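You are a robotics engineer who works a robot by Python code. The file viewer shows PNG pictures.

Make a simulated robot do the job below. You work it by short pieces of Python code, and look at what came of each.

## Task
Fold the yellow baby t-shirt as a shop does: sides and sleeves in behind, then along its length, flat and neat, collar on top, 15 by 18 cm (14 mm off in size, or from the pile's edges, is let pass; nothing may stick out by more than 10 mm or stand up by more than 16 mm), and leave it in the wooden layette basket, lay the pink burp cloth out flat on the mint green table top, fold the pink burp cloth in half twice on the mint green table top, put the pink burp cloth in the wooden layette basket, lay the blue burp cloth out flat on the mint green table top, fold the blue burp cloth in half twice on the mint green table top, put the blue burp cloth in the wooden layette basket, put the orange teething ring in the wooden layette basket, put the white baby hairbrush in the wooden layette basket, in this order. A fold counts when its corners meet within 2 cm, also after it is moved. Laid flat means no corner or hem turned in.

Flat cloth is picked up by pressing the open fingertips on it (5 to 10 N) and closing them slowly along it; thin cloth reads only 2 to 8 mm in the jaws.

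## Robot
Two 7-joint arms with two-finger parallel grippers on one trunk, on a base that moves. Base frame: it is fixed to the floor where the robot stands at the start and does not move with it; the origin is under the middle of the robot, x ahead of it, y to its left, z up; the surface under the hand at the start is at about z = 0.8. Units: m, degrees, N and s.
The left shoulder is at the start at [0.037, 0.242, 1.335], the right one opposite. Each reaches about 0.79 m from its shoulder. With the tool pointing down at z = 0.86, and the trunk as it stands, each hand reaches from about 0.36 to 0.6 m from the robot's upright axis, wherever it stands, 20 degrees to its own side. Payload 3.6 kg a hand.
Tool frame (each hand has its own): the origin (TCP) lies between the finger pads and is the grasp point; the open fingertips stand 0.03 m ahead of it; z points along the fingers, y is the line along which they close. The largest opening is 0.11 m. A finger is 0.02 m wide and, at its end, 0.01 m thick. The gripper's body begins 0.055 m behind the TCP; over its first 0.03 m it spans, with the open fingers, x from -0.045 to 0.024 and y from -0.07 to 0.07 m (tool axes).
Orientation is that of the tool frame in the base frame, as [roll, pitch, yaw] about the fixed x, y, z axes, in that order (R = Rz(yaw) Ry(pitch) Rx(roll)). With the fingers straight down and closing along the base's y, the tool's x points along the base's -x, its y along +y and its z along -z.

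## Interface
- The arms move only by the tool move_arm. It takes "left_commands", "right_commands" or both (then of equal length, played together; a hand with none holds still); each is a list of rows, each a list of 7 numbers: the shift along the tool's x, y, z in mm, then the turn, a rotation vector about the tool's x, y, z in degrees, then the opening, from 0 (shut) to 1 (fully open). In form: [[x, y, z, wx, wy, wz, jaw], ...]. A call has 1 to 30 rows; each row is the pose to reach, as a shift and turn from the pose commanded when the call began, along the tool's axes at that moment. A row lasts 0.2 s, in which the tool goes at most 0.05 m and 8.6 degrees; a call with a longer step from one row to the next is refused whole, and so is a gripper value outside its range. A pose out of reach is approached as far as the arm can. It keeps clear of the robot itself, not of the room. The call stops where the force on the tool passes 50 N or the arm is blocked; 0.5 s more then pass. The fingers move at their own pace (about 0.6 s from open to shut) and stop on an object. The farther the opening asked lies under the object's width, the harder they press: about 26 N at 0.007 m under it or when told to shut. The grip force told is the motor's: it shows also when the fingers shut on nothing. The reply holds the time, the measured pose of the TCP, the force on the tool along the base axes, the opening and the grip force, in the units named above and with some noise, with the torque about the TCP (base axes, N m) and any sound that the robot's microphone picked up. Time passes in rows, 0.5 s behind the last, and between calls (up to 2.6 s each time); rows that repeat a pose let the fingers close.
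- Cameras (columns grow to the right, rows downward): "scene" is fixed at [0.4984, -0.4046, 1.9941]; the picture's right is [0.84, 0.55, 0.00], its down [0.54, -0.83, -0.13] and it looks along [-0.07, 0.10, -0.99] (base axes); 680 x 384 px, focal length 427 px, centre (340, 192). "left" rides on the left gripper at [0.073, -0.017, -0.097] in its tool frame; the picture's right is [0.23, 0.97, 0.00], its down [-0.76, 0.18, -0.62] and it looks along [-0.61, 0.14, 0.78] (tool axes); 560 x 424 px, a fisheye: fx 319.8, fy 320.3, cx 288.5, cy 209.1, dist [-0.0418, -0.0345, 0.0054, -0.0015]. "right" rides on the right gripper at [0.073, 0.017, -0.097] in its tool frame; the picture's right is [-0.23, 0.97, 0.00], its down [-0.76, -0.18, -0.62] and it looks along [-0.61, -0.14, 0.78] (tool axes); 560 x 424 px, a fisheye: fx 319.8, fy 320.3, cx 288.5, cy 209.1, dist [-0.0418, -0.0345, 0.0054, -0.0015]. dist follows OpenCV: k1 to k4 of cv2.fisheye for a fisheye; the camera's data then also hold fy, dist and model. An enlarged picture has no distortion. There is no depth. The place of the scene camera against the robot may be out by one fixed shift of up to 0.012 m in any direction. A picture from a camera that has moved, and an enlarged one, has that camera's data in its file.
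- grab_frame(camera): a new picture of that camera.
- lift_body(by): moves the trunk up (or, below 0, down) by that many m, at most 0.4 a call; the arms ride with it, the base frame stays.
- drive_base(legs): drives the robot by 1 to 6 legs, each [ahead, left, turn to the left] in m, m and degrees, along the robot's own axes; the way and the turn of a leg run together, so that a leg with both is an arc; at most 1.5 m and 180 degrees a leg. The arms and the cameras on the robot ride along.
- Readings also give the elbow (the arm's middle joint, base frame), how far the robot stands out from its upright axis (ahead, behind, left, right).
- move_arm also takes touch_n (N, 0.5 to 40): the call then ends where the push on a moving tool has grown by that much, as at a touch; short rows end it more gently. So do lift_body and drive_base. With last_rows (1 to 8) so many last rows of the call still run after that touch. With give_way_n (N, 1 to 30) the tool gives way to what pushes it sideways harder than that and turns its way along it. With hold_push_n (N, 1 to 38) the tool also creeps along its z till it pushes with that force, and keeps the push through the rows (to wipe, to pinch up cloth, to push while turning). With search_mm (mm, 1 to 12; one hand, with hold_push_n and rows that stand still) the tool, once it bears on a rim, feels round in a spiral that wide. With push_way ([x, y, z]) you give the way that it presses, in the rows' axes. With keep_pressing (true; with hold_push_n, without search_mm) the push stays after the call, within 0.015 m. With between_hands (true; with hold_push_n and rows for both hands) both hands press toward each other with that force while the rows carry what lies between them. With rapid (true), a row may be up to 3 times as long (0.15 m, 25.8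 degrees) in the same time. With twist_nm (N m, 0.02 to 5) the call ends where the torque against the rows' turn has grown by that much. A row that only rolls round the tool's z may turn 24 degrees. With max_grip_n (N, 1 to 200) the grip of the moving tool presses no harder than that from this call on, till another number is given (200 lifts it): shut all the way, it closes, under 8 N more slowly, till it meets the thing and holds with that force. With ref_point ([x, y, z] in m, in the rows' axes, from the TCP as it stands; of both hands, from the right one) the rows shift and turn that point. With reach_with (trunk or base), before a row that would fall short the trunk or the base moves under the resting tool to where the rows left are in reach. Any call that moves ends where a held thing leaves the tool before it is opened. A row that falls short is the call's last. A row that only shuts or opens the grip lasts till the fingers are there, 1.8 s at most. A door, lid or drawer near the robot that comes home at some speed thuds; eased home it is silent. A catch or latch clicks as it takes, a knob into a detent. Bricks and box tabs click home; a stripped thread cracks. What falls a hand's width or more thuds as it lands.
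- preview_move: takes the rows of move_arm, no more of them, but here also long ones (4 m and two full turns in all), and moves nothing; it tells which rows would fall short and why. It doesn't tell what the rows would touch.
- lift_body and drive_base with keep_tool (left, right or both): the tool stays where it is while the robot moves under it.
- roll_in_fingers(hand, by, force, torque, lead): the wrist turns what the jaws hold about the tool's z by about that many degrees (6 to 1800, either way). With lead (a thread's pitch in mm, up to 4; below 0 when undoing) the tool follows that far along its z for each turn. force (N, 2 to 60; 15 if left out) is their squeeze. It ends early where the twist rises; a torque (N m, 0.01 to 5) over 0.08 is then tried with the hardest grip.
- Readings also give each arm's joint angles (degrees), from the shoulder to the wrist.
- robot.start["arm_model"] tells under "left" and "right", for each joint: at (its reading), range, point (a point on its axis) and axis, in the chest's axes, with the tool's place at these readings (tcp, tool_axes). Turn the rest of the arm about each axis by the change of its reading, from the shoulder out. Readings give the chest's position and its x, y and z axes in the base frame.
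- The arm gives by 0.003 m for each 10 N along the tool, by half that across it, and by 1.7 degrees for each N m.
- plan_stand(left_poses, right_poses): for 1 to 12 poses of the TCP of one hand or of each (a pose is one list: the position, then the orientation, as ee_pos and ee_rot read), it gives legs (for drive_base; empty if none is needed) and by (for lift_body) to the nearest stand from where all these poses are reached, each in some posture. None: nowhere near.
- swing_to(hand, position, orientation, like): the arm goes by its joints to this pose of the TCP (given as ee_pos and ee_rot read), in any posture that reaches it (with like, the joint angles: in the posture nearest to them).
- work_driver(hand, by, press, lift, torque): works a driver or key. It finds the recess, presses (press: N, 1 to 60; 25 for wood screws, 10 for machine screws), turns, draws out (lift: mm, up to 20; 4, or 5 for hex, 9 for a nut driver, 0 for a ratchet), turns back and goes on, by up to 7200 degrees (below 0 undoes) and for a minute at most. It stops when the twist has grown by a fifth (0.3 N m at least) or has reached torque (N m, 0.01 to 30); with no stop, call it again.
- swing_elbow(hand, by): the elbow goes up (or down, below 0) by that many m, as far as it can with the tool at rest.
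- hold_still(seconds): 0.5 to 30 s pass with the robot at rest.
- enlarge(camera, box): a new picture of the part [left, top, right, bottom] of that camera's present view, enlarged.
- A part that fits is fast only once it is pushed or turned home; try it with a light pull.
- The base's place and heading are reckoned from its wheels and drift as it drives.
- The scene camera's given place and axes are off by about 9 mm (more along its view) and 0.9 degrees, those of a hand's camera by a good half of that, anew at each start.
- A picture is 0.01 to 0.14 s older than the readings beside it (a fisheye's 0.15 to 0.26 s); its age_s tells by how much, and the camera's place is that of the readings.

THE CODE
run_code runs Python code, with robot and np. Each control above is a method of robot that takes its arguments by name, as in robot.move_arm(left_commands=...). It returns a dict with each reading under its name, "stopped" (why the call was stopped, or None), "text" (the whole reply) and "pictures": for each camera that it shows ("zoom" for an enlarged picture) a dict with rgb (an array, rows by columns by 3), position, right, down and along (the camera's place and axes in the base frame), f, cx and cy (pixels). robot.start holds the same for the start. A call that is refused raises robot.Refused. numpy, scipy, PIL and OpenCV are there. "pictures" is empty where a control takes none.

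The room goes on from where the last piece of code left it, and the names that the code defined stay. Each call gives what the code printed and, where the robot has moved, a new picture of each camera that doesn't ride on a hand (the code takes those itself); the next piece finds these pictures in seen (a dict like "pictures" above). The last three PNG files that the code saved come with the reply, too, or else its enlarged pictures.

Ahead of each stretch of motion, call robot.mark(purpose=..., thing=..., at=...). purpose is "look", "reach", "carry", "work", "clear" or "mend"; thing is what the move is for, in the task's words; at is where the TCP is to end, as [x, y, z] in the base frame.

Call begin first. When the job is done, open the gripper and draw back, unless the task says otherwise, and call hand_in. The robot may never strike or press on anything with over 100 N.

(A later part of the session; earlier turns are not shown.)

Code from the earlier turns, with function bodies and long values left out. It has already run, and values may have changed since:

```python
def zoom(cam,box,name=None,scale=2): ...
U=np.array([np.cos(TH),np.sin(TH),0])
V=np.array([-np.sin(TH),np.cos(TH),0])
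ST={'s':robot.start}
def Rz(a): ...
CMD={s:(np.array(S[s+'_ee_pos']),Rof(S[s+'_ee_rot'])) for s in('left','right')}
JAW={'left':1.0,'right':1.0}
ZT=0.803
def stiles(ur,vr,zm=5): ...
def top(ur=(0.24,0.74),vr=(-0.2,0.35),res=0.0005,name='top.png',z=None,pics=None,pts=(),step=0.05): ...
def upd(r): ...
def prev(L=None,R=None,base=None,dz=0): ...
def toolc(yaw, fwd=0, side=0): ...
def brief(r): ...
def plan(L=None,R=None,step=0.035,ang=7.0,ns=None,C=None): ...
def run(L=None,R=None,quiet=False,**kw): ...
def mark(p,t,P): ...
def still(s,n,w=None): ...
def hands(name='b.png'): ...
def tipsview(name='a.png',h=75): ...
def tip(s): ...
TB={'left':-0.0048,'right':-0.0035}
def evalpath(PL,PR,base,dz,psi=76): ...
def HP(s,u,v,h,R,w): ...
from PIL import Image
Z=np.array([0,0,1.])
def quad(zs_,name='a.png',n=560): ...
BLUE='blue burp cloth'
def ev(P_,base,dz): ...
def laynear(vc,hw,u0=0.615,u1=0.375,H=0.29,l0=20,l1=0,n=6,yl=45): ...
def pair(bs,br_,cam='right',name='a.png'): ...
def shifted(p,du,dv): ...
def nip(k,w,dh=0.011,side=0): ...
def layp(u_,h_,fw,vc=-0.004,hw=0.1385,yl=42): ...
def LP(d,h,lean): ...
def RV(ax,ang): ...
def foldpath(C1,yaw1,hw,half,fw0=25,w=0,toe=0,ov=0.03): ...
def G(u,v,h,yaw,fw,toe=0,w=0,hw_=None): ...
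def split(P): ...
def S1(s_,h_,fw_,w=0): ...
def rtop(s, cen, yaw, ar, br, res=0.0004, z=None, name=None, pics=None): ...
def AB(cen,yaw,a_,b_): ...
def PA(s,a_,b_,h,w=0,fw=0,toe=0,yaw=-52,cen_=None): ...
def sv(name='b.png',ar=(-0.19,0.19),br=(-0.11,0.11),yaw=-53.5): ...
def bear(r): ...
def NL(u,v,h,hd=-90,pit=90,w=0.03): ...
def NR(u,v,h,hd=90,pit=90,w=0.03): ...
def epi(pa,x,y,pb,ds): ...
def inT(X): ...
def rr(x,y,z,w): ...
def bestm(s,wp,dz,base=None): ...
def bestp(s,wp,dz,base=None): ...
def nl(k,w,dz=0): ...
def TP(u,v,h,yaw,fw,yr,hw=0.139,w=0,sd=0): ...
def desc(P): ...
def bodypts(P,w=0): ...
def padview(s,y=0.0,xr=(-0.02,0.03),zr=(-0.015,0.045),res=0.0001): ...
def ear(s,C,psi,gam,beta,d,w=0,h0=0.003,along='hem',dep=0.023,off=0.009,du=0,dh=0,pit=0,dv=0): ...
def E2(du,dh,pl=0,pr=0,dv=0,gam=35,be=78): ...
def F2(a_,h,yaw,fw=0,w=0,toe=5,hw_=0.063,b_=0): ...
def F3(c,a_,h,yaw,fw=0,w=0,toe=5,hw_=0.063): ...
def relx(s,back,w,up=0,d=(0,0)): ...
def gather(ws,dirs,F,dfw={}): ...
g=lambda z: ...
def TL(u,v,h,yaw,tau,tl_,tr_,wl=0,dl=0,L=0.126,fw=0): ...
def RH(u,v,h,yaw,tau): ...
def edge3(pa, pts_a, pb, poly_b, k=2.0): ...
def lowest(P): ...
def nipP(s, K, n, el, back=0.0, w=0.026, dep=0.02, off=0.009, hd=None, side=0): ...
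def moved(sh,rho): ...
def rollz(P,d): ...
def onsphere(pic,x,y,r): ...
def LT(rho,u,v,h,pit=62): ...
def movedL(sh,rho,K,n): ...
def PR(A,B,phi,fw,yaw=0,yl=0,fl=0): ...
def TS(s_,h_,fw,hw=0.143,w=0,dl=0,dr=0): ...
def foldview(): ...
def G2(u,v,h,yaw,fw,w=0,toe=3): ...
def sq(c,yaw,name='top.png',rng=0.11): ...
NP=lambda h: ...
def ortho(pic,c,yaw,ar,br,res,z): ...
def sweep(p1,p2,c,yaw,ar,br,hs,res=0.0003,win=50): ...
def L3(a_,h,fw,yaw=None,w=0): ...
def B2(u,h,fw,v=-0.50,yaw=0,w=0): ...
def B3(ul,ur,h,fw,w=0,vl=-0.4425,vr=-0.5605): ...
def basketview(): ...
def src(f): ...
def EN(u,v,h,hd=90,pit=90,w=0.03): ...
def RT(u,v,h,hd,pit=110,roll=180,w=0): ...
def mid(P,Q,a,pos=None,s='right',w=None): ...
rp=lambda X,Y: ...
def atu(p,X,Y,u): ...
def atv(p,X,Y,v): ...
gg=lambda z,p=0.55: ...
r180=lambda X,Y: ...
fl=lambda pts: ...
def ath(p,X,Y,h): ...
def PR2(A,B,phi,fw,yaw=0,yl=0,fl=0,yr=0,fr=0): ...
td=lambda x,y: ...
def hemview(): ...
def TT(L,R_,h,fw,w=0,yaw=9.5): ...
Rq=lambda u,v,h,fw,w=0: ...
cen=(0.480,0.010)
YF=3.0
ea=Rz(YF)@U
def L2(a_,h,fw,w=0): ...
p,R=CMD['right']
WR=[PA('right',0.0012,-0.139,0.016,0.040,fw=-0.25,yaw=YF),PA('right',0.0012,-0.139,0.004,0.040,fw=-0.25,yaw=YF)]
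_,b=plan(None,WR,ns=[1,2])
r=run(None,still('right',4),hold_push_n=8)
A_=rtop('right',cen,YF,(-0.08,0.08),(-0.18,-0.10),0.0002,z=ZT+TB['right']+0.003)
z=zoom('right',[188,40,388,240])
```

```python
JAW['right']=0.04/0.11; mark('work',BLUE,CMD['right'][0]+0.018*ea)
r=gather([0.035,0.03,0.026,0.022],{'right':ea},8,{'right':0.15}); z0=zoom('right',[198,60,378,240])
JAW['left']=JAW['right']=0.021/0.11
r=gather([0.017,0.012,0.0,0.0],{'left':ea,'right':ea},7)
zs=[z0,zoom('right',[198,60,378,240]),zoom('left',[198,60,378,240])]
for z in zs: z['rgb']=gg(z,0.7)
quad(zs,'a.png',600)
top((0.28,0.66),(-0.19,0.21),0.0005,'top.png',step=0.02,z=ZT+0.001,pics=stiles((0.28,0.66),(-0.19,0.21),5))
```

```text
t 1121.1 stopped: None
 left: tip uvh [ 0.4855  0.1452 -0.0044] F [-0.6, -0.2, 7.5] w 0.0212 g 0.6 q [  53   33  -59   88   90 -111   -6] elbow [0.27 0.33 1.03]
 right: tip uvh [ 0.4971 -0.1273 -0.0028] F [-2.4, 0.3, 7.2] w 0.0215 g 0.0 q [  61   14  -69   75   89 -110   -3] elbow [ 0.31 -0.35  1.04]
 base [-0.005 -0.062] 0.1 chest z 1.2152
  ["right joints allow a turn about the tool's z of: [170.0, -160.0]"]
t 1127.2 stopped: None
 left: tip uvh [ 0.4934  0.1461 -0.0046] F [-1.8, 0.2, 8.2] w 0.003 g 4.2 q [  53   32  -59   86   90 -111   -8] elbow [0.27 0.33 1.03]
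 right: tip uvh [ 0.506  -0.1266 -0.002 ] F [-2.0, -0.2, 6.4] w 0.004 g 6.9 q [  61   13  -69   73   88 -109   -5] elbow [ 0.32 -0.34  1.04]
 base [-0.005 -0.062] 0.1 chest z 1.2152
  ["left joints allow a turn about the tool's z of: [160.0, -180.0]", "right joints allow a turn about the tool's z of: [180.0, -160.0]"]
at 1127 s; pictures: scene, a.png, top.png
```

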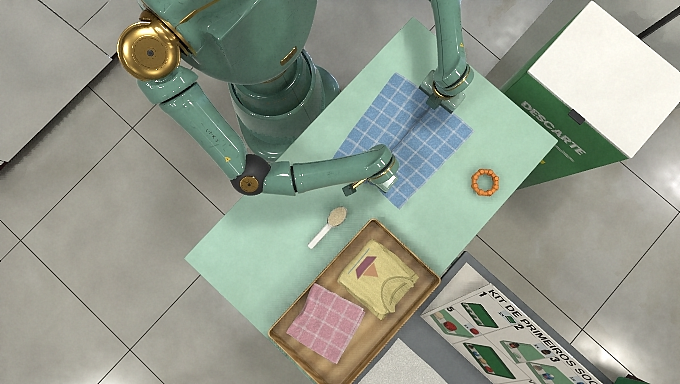

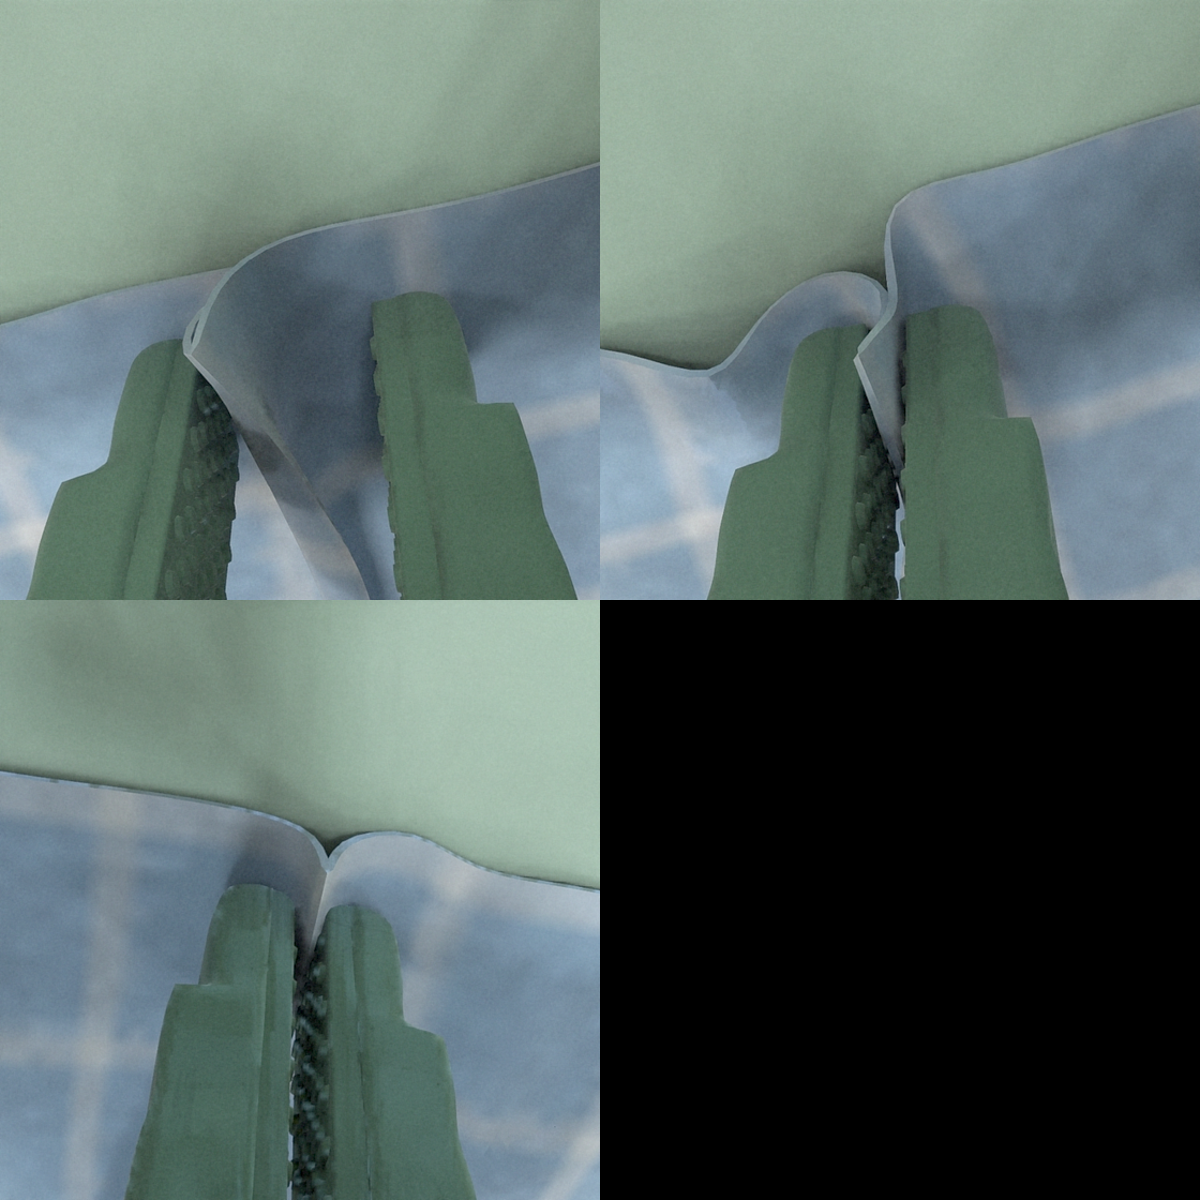

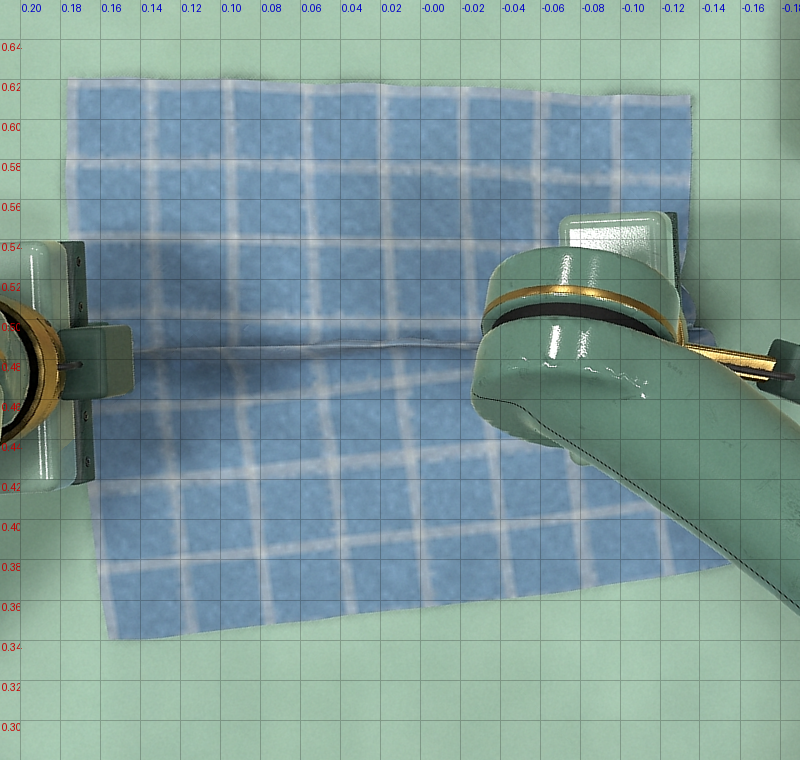

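```python
tl,tr=tip('left'),tip('right'); cc=(tl[:2]+tr[:2])/2; dv=tl[:2]-tr[:2]; hw2=np.linalg.norm(dv)/2+0.0005; y0=np.degrees(np.arctan2(-dv[0],dv[1])); print(cc,hw2,y0)
def F1(q,h,yaw,fw,th=0,off=0.017,w=0):
    e=np.array([np.cos(np.radians(yaw)),np.sin(np.radians(yaw))]); f=np.array([-e[1],e[0]]); q=np.array(q)
    return [HP('left',*(q+f*hw2),h,Rz(yaw)@toolc(-90,fw,0),w),HP('right',*(q-f*hw2+e*off*np.sin(np.radians(th))),h-off*np.cos(np.radians(th)),Rz(yaw)@toolc(90,fw,0),w)]
YL=13; c2=(0.604,0.022); A2=lambda a_:AB(c2,YL,a_,0)
P=[F1(cc,0.014,y0,0,off=0.002),F1(cc,0.06,y0,1,off=0.012),F1(cc+[0.02,0.004],0.12,y0+3,4),F1(cc+[0.07,0.01],0.16,y0+7,9),F1(A2(0.018),0.17,YL,15,8)]
LAY=[F1(A2(a_),h,YL,fw,th) for a_,h,fw,th in((0.008,0.153,16,8),(-0.014,0.14,18,12),(-0.04,0.127,20,15),(-0.07,0.107,21,18),(-0.108,0.074,22,22),(-0.14,0.047,24,40),(-0.162,0.029,26,62),(-0.174,0.019,27,78))]
a,b=plan(*split(P),step=0.022,ang=5.5); t=prev(a+split(LAY)[0],b+split(LAY)[1]); print(len(a),t,evalpath(a,b,None,0),ev(LAY,None,0))
if t.startswith('every'):
    mark('work',BLUE,P[-1][0][0]); r=run(a,b)
    P_=hands('b.png'); zs=[zoom('left',[170,20,350,200]),zoom('right',[230,10,410,190])]
    for z in zs: z['rgb']=g(z)
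    quad(zs,'a.png',700)
```

```text
[0.4997 0.0098] 0.13702621164701753 2.664956152883076
14 every row is in reach (27, np.float64(0.15), 47, np.float64(0.263)) (19.0, 0.151, 53.0, 0.117)
!!  right off by 0.0041
t 1130.6 stopped: None
 left: tip uvh [0.5918 0.1598 0.1618] F [-0.2, 0.1, -0.5] w 0.0028 g 3.6 q [  72   32  -57   86   96 -121    6] elbow [0.32 0.32 1.11]
 right: tip uvh [ 0.6552 -0.1078  0.1457] F [-1.4, 0.0, 1.1] w 0.0031 g 4.6 q [  80    1  -61   47   84 -102  -32] elbow [ 0.36 -0.28  1.14]
 base [-0.005 -0.062] 0.1 chest z 1.2148
  ["left joints allow a turn about the tool's z of: [180.0, -160.0]", "right joints allow a turn about the tool's z of: [200.0, -140.0]"]
at 1132 s; pictures: scene, b.png, a.png
```

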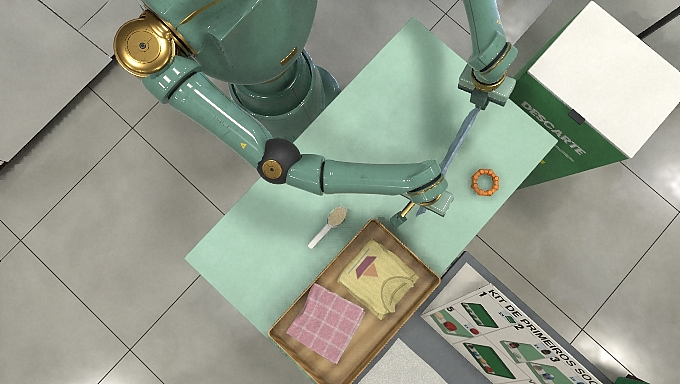

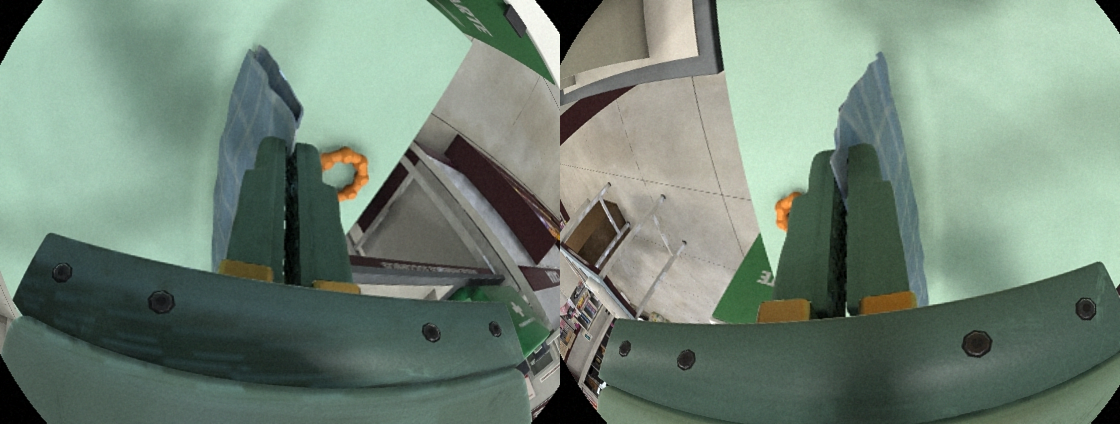

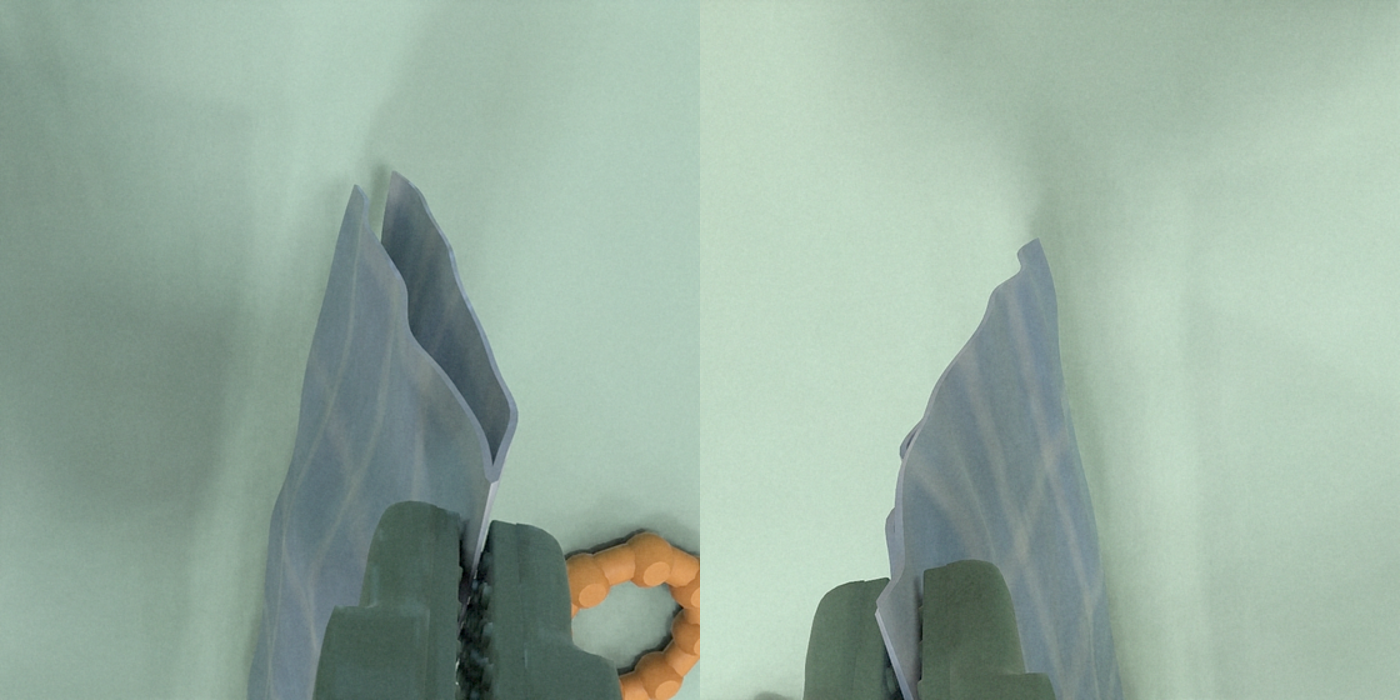

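```python
a,b=plan(*split(LAY),ns=[2,2,2,3,3,3,2,2]); t=prev(a,b); print(t,evalpath(a,b,None,0))
def stripview(c=(0.492,-0.004),yaw=13,name='top.png'):
    Image.fromarray(rtop('scene',(c[0]-0.012,c[1]+0.004),yaw,(-0.11,0.11),(-0.19,0.19),0.0003,pics=stiles((c[0]-0.17,c[0]+0.15),(c[1]-0.22,c[1]+0.22),6))).save(name)
if t.startswith('every'):
    mark('work',BLUE,LAY[-1][0][0]); r=run(a,b); P_=hands('b.png')
    zs=[zoom('left',[370,90,540,260]),zoom('right',[40,90,210,260]),zoom('left',[198,60,378,240]),zoom('right',[198,60,378,240])]
    for z in zs: z['rgb']=g(z)
    quad(zs,'a.png',600); stripview()
```

```text
every row is in reach (19, np.float64(0.151), 51, np.float64(0.116))
t 1136.4 stopped: None
 left: tip uvh [0.4029 0.1167 0.0138] F [0.0, 0.2, 0.0] w 0.0028 g 3.9 q [  43   42  -73  125   57 -113   34] elbow [0.21 0.37 1.02]
 right: tip uvh [ 0.4816 -0.1474  0.013 ] F [-1.8, 0.6, 1.0] w 0.0031 g 4.6 q [ 51  29 -72 107  56 -95  -4] elbow [ 0.26 -0.43  1.01]
 base [-0.005 -0.062] 0.1 chest z 1.2148
  ["left joints allow a turn about the tool's z of: [240.0, -200.0]", "right joints allow a turn about the tool's z of: [200.0, -210.0]"]
at 1136 s; pictures: scene, b.png, a.png, top.png
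```

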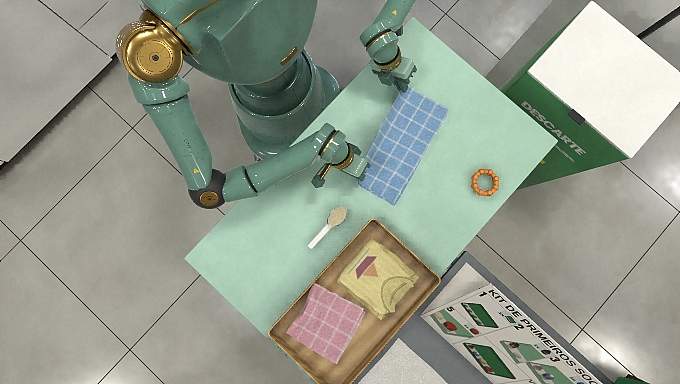

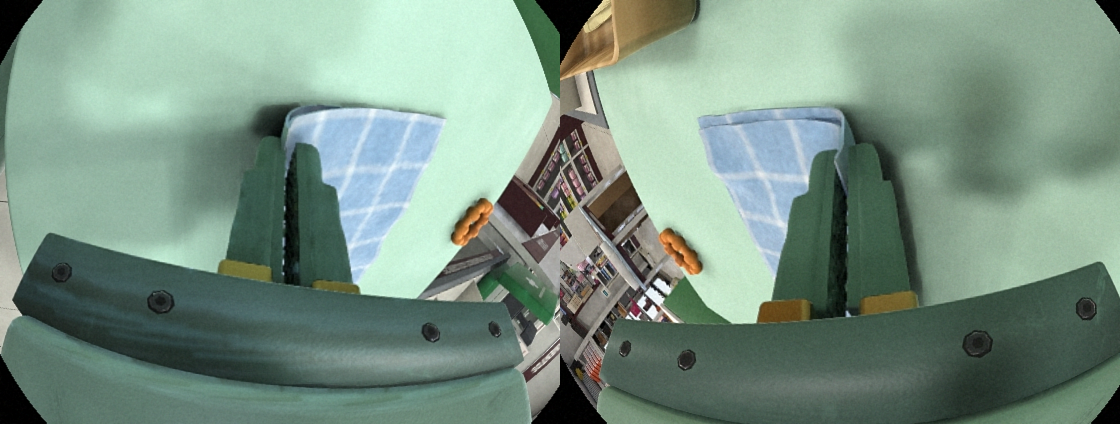

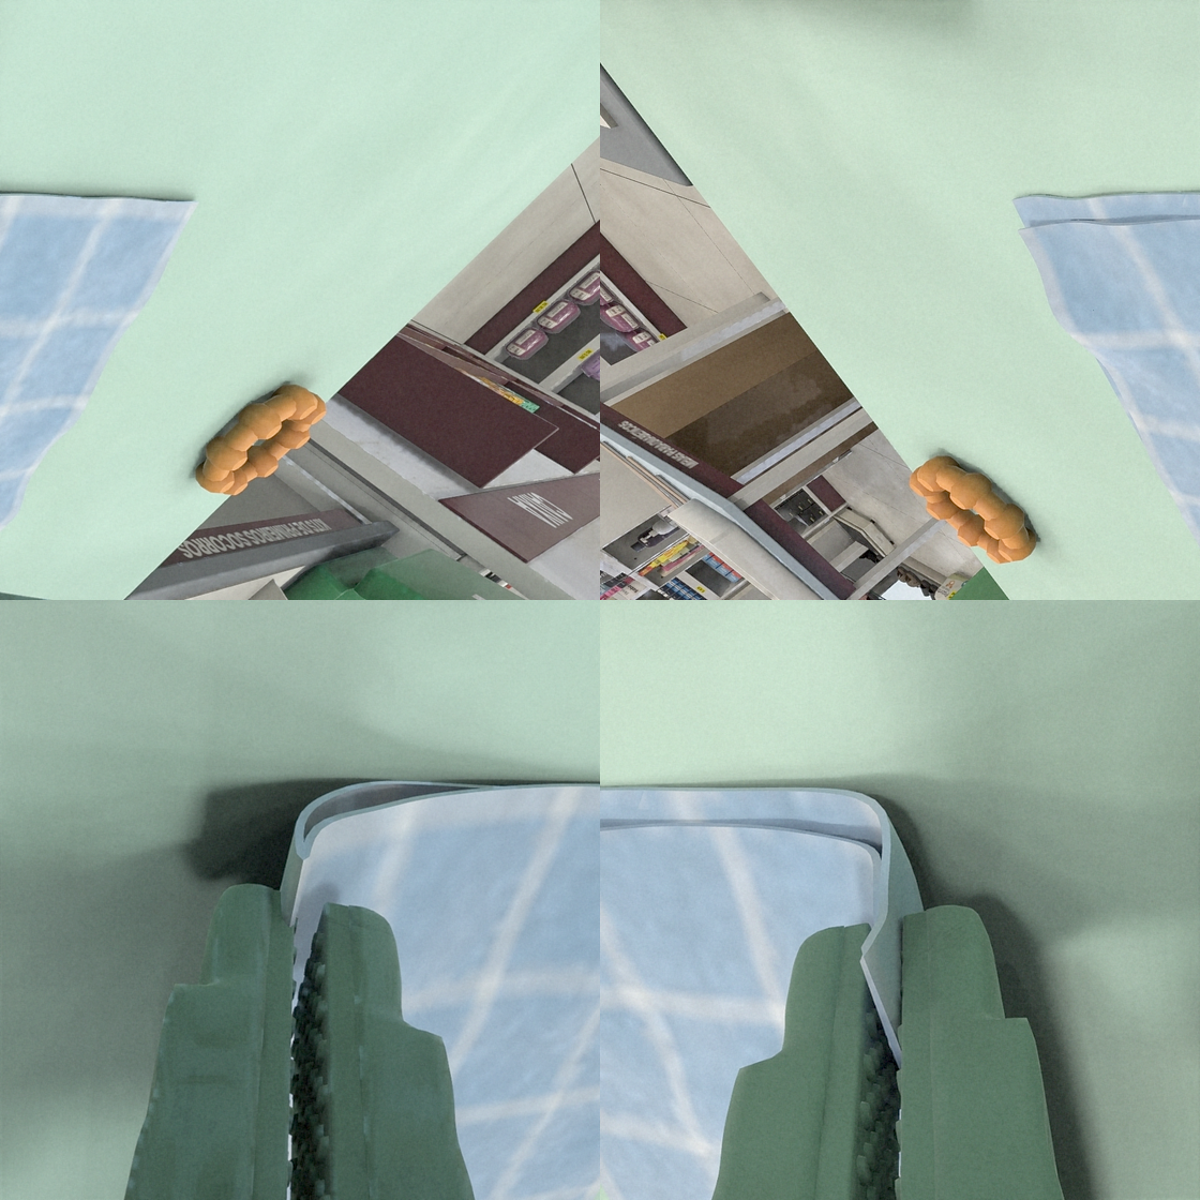

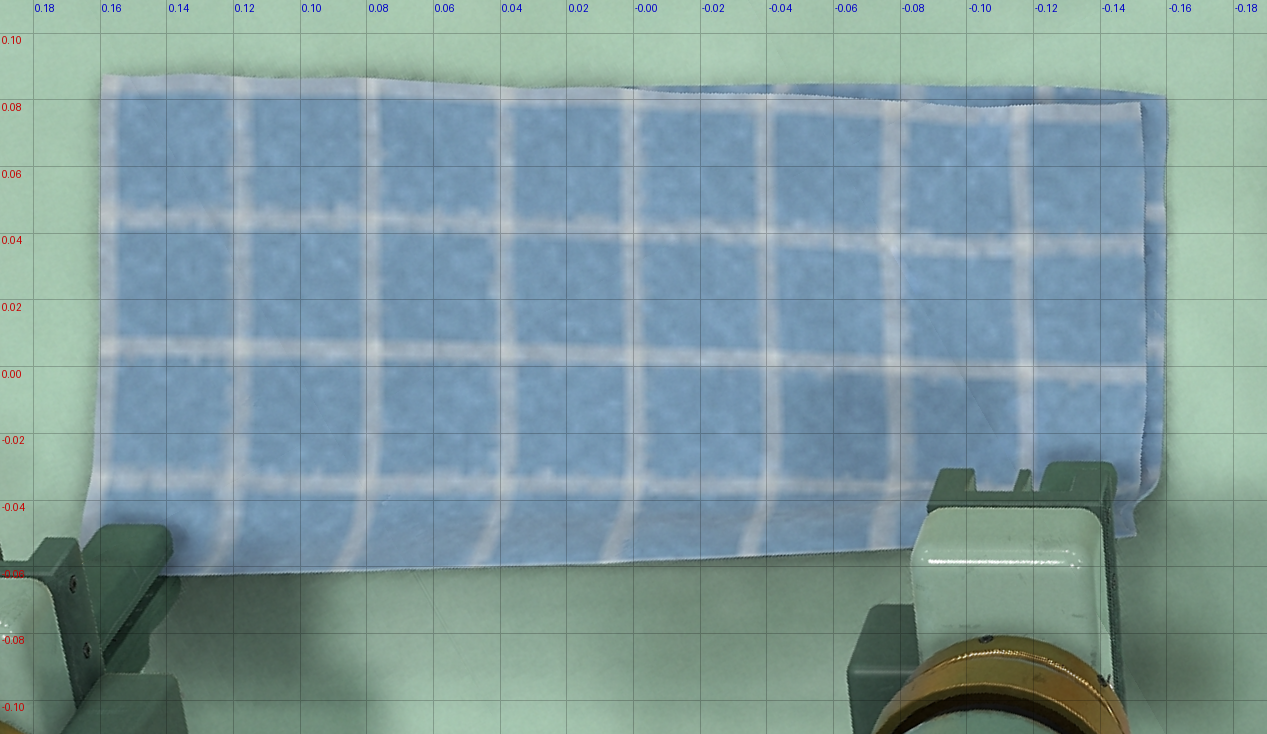

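```python
cen=tuple(AB((0.492,-0.004),13,0.006,0.001)); YF=-77.5; print(cen)
HV=[PA('left',0.006,0.056,0.028,0.06,toe=3,yaw=YF),PA('right',0.006,-0.062,0.028,0.06,toe=3,yaw=YF)]
PN=[PA('left',0.035,0.056,0.0,0.0,toe=3,yaw=YF),PA('right',0.035,-0.062,0.0,0.0,toe=3,yaw=YF)]
hw1=hw2; hw2=0.059
def L2b(a_,h,fw,w=0): q=AB((0.535,-0.075),-62,a_,0); return G2(q[0],q[1],h,-62,fw,w)
LAY2=[L2b(*x) for x in((0.03,0.158,10),(0.012,0.143,14),(-0.04,0.119,20),(-0.108,0.066,18),(-0.162,0.012,15),(-0.186,0.055,6))]
for dz in(0,-0.07): print(dz,[ev([x],None,dz) for x in [HV,PN]+LAY2])
hw2=hw1
```

```text
(np.float64(0.4976212693343675), np.float64(-0.0016759236091515744))
0 [(27.0, 0.006, 55.0, 0.177), (22.0, -0.0, 40.0, 0.186), (23.0, 0.017, 45.0, 0.221), (31.0, 0.017, 57.0, 0.206), (26.0, 0.017, 77.0, 0.179), (16.0, 0.017, 79.0, 0.159), (8.0, 0.017, 67.0, 0.153), (11.0, 0.017, 74.0, 0.146)]
-0.07 [(29.0, 0.016, 70.0, 0.157), (30.0, 0.015, 61.0, 0.167), (27.0, 0.017, 55.0, 0.199), (34.0, 0.017, 66.0, 0.184), (26.0, 0.017, 85.0, 0.153), (17.0, 0.017, 87.0, 0.138), (10.0, 0.017, 79.0, 0.135), (12.0, 0.017, 83.0, 0.126)]
at 1136 s; pictures: none, as the robot has not moved
```

```python
def F1r(a_,h,fw,w,offr=0.017):
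    P=F1(A2(a_),h,YL,fw,90,off=offr,w=w); return P
REL=[F1r(-0.177,0.021,27,0.018),F1r(-0.19,0.023,26,0.03,0.012),F1r(-0.207,0.034,20,0.038,0.004),F1r(-0.205,0.066,10,0.046,0.003)]
up=lambda P,d:(P[0]+Z*d,P[1],P[2])
MIDP=[HP('left',0.465,0.085,0.10,Rz(-32)@toolc(-90,4,-2),0.054),HP('right',0.435,-0.095,0.10,Rz(-32)@toolc(90,4,2),0.054)]
P=REL+[MIDP,[up(x,0.07) for x in HV]]
a,b=plan(*split(P),ns=[2,2,2,2,7,7]); t=prev(a,b); print(t,evalpath(a,b,None,0))
if t.startswith('every'):
    mark('clear',BLUE,a[7][0]); r=run(a[:8],b[:8],quiet=True) if False else None
    mark('reach',BLUE,HV[0][0]); r=run(a,b); stripview()
    if not r['stopped']:
        r=upd(robot.lift_body(by=-0.07)); brief(r); P_=hands('a.png')
        Image.fromarray(np.hstack([rtop('left',cen,YF,(-0.19,0.19),(0,0.11),z=ZT+TB['left']+0.007),rtop('right',cen,YF,(-0.19,0.19),(-0.11,0),z=ZT+TB['right']+0.007)])).save('b.png')
```

```text
every row is in reach (14, np.float64(0.011), 63, np.float64(0.104))
t 1141.4 stopped: None
 left: tip uvh [0.5541 0.0049 0.0937] F [0.1, 0.3, 0.2] w 0.0588 g 0.1 q [  68    6  -54   62   98 -130  -76] elbow [0.34 0.19 1.08]
 right: tip uvh [ 0.4379 -0.0211  0.0937] F [-1.1, -0.3, 0.7] w 0.0592 g 0.0 q [  75    5  -81   88  104 -116  106] elbow [ 0.35 -0.3   1.1 ]
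 base [-0.005 -0.062] 0.1 chest z 1.2149
  ["left joints allow a turn about the tool's z of: [90.0, -250.0]", "right joints allow a turn about the tool's z of: [70.0, -290.0]"]
t 1142.8 stopped: None
 left: tip uvh [0.5537 0.0054 0.025 ] F [0.0, 0.2, 0.1] w 0.0588 g 0.1 q [  75   12  -65   72  106 -125  -71] elbow [0.37 0.22 1.02]
 right: tip uvh [ 0.438  -0.0211  0.0243] F [-1.3, -0.2, 0.6] w 0.0592 g 0.1 q [ 93   6 -99  94 108 -96 106] elbow [ 0.39 -0.31  1.1 ]
 base [-0.005 -0.062] 0.1 chest z 1.1452
at 1143 s; pictures: scene, top.png, a.png, b.png
```

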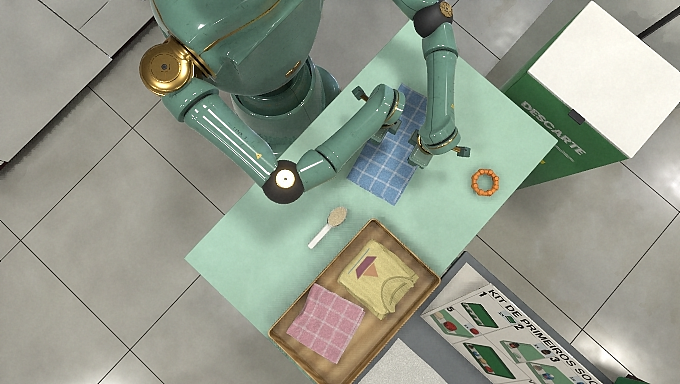

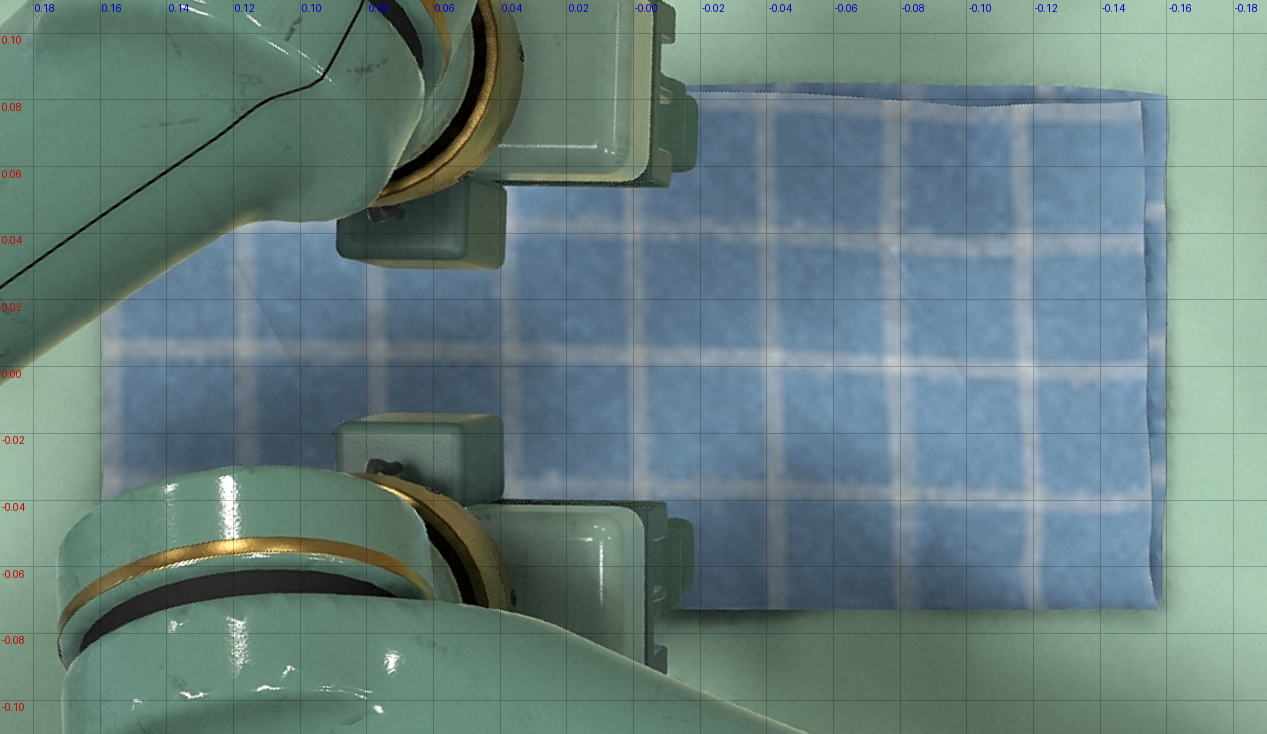

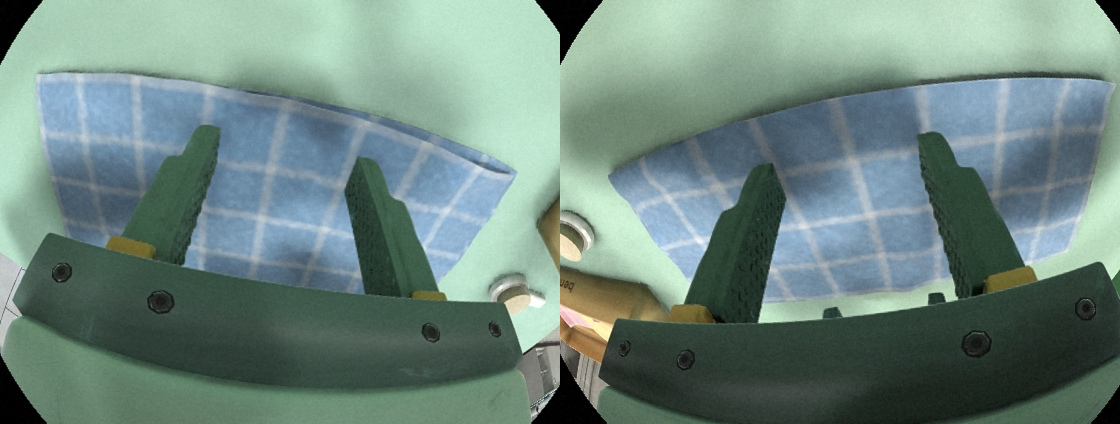

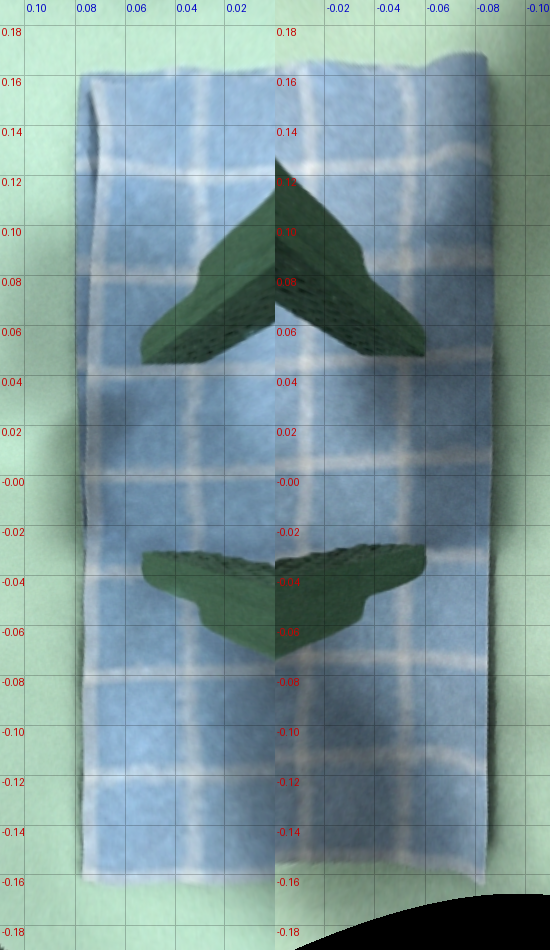

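```python
ea=Rz(YF)@U; eb=Rz(YF)@V
tq0={s:np.array(ST['s'][s+'_ft_torque']) for s in('left','right')}
WL=[PA('left',0.008,0.055,0.018,0.06,fw=-0.2,toe=3,yaw=YF),PA('left',0.008,0.055,0.004,0.06,fw=-0.2,toe=3,yaw=YF)]
WR=[PA('right',0.010,-0.064,0.02,0.06,toe=3,yaw=YF),PA('right',0.010,-0.064,0.006,0.06,toe=3,yaw=YF)]
a,b=plan(WL,WR,ns=[1,2]); mark('reach',BLUE,WL[-1][0]); r=run(a,b,quiet=True)
r=run(still('left',5),still('right',5),hold_push_n=9); bear(r)
def pv(name='b.png',ar=(-0.18,0.18),res=0.0004):
    Image.fromarray(np.hstack([rtop('left',cen,YF,ar,(0.02,0.11),res,z=ZT+TB['left']+0.006),rtop('right',cen,YF,ar,(-0.11,-0.02),res,z=ZT+TB['right']+0.006)])).save(name)
pv(ar=(-0.1,0.1),res=0.0002); tipsview('a.png',110)
```

```text
t 1145.2 stopped: None
 left: tip uvh [ 0.5534  0.0017 -0.0034] F [0.3, 1.7, 9.5] w 0.0588 g 0.6 q [  72   10  -65   69  100 -121  -75] elbow [0.36 0.21 1.  ]
 right: tip uvh [ 0.4371 -0.0249 -0.003 ] F [-1.4, -0.6, 8.9] w 0.0592 g 0.4 q [  90    6 -100   92  104  -94  104] elbow [ 0.39 -0.31  1.08]
 base [-0.005 -0.062] 0.1 chest z 1.1454
  ["left joints allow a turn about the tool's z of: [90.0, -250.0]", "right joints allow a turn about the tool's z of: [70.0, -280.0]"]
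left load at a=-0.0045 of +-0.031
right load at a=0.0102 of +-0.032
at 1145 s; pictures: scene, b.png, a.png
```

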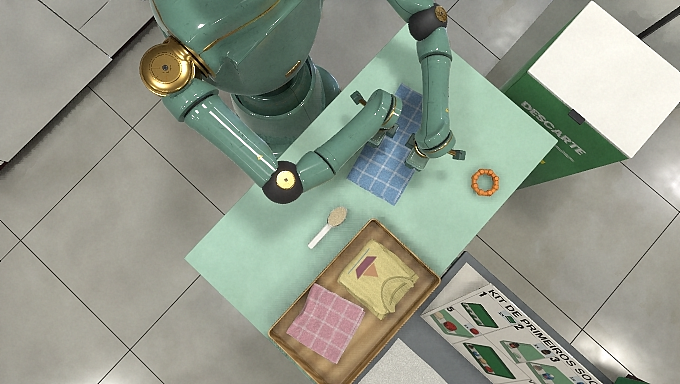

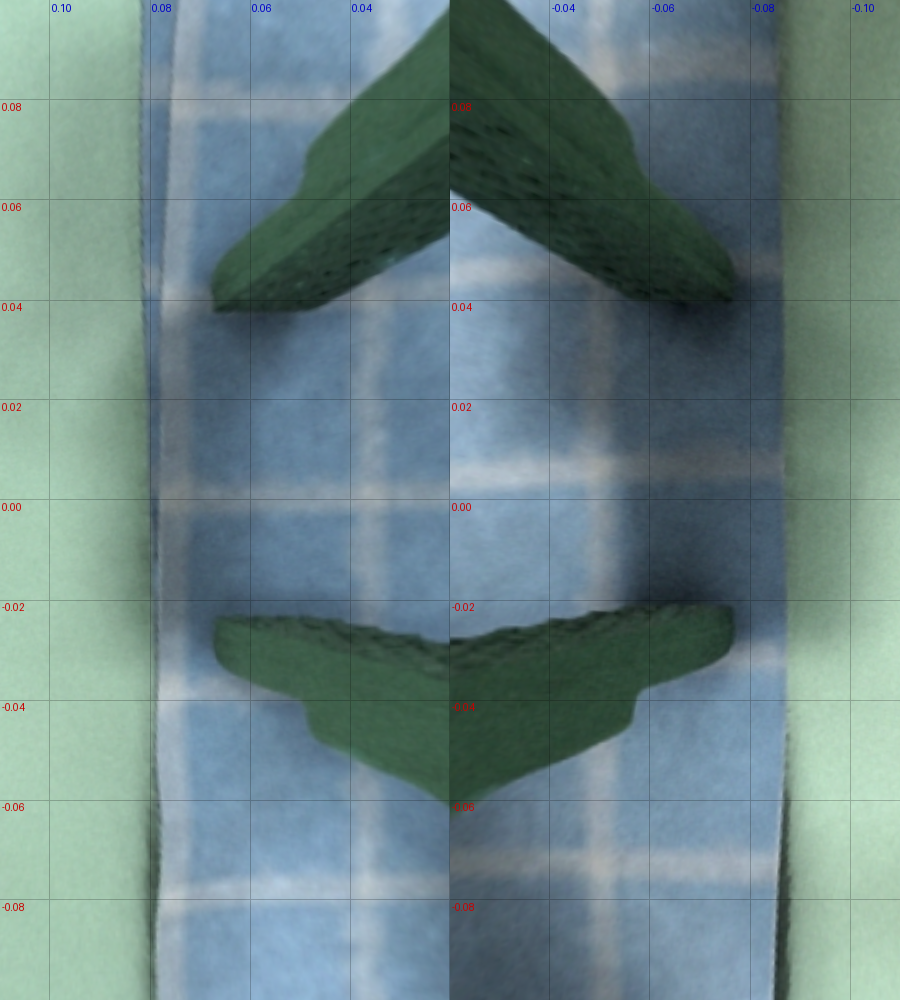

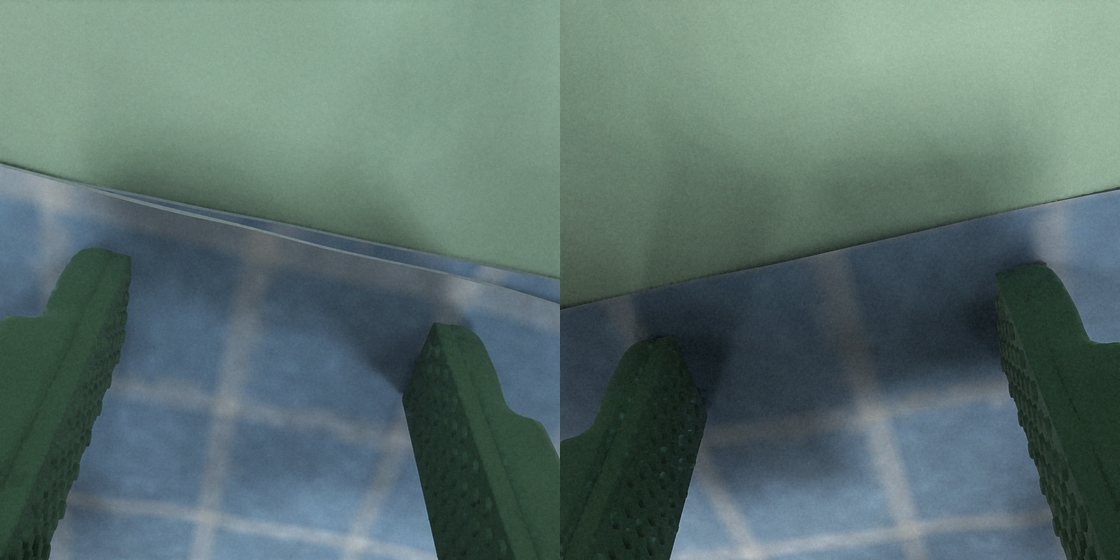

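```python
mark('work',BLUE,CMD['left'][0]+0.017*ea); JAW['left']=JAW['right']=0.06/0.11
r=gather([0.055,0.05,0.045,0.04,0.035,0.03,0.026],{'left':ea,'right':ea},9,{'right':0.12}); bear(r)
pv(); zs=tipsview('a.png',90)
for z in zs: z['rgb']=gg(z,0.65)
quad(zs,'a.png',700)
```

```text
t 1147.2 stopped: None
 left: tip uvh [ 0.5569 -0.0142 -0.0034] F [-0.1, 1.9, 7.9] w 0.0256 g 1.0 q [  73    7  -65   66   99 -120  -76] elbow [0.36 0.19 1.01]
 right: tip uvh [ 0.4414 -0.0408 -0.003 ] F [-1.8, 1.2, 8.5] w 0.025 g 0.7 q [  90    9 -100   94  103  -94  104] elbow [ 0.39 -0.32  1.08]
 base [-0.005 -0.062] 0.1 chest z 1.1453
  ["left joints allow a turn about the tool's z of: [90.0, -250.0]", "right joints allow a turn about the tool's z of: [70.0, -280.0]"]
left load at a=0.0027 of +-0.015
right load at a=0.0052 of +-0.015
at 1147 s; pictures: scene, b.png, a.png
```

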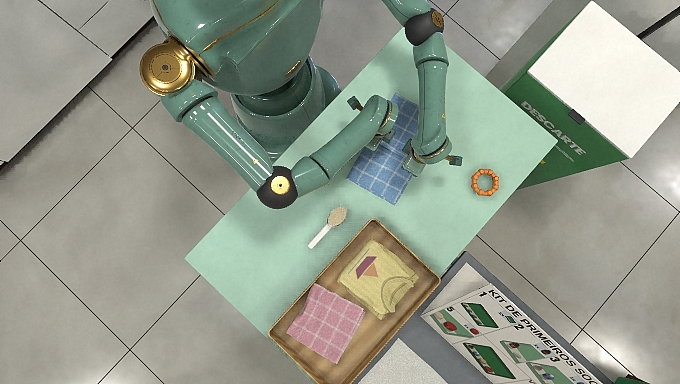

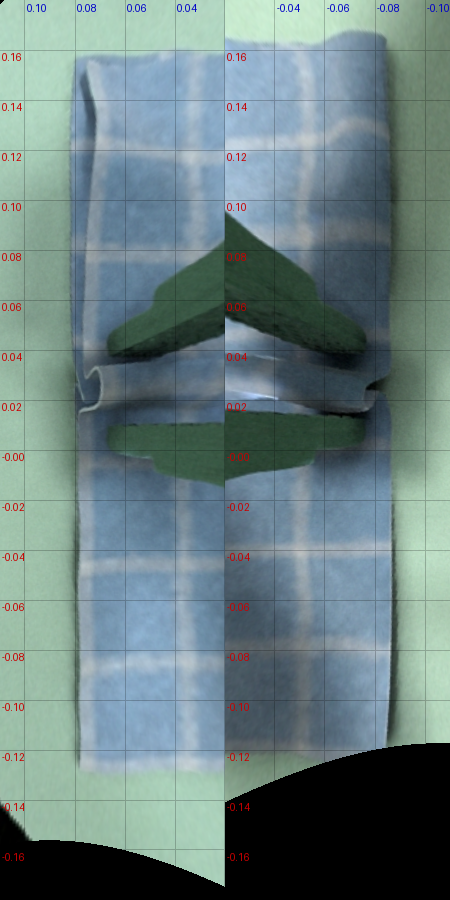

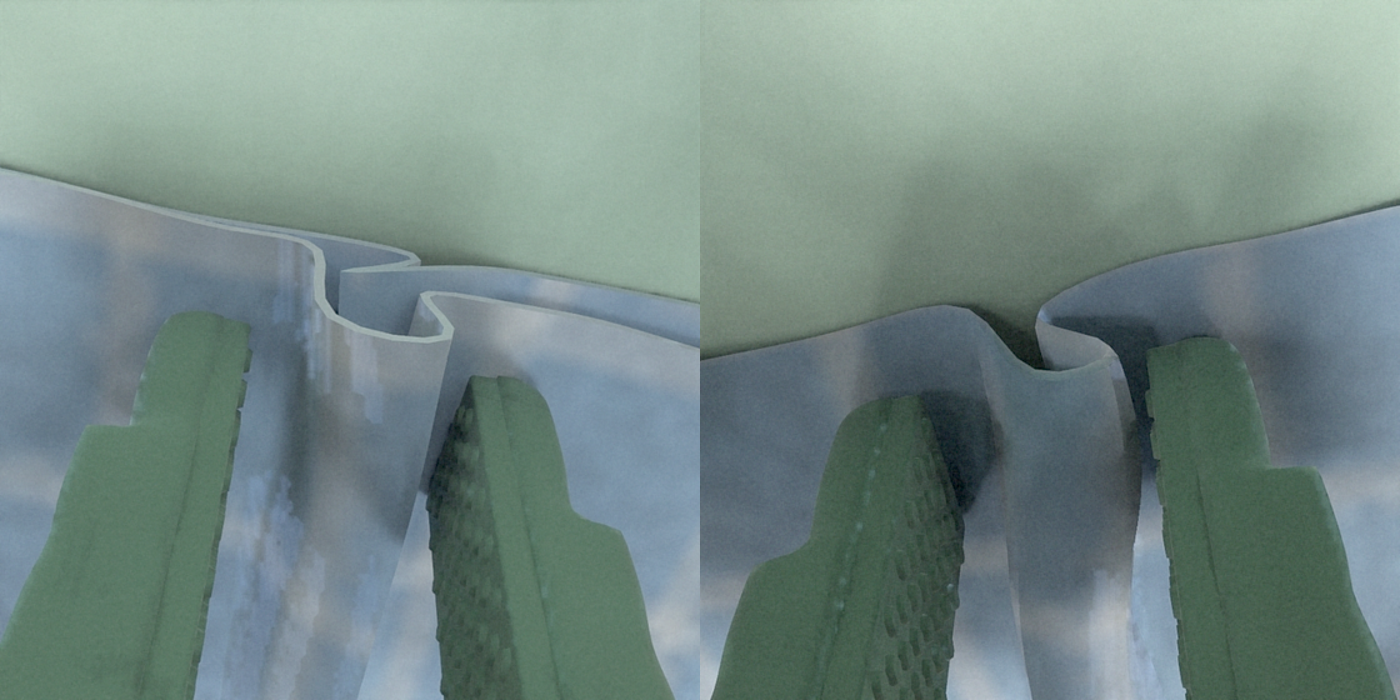

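```python
JAW['left']=JAW['right']=0.0255/0.11
r=gather([0.021,0.017],{'left':ea,'right':ea},9); bear(r)
zs=tipsview('a.png',65)
for z in zs: z['rgb']=gg(z,0.65)
quad(zs,'a.png',700)
```

```text
t 1148.2 stopped: None
 left: tip uvh [ 0.5576 -0.0184 -0.0034] F [-0.3, 2.1, 10.4] w 0.0163 g 1.7 q [  73    7  -65   65   99 -120  -76] elbow [0.36 0.19 1.01]
 right: tip uvh [ 0.4416 -0.0445 -0.0029] F [-0.6, 1.0, 7.8] w 0.0158 g 1.0 q [  90   10 -100   95  103  -94  104] elbow [ 0.39 -0.33  1.08]
 base [-0.005 -0.062] 0.1 chest z 1.1453
  ["left joints allow a turn about the tool's z of: [90.0, -250.0]", "right joints allow a turn about the tool's z of: [70.0, -280.0]"]
left load at a=-0.0031 of +-0.010
right load at a=0.0023 of +-0.010
at 1148 s; pictures: scene, a.png
```

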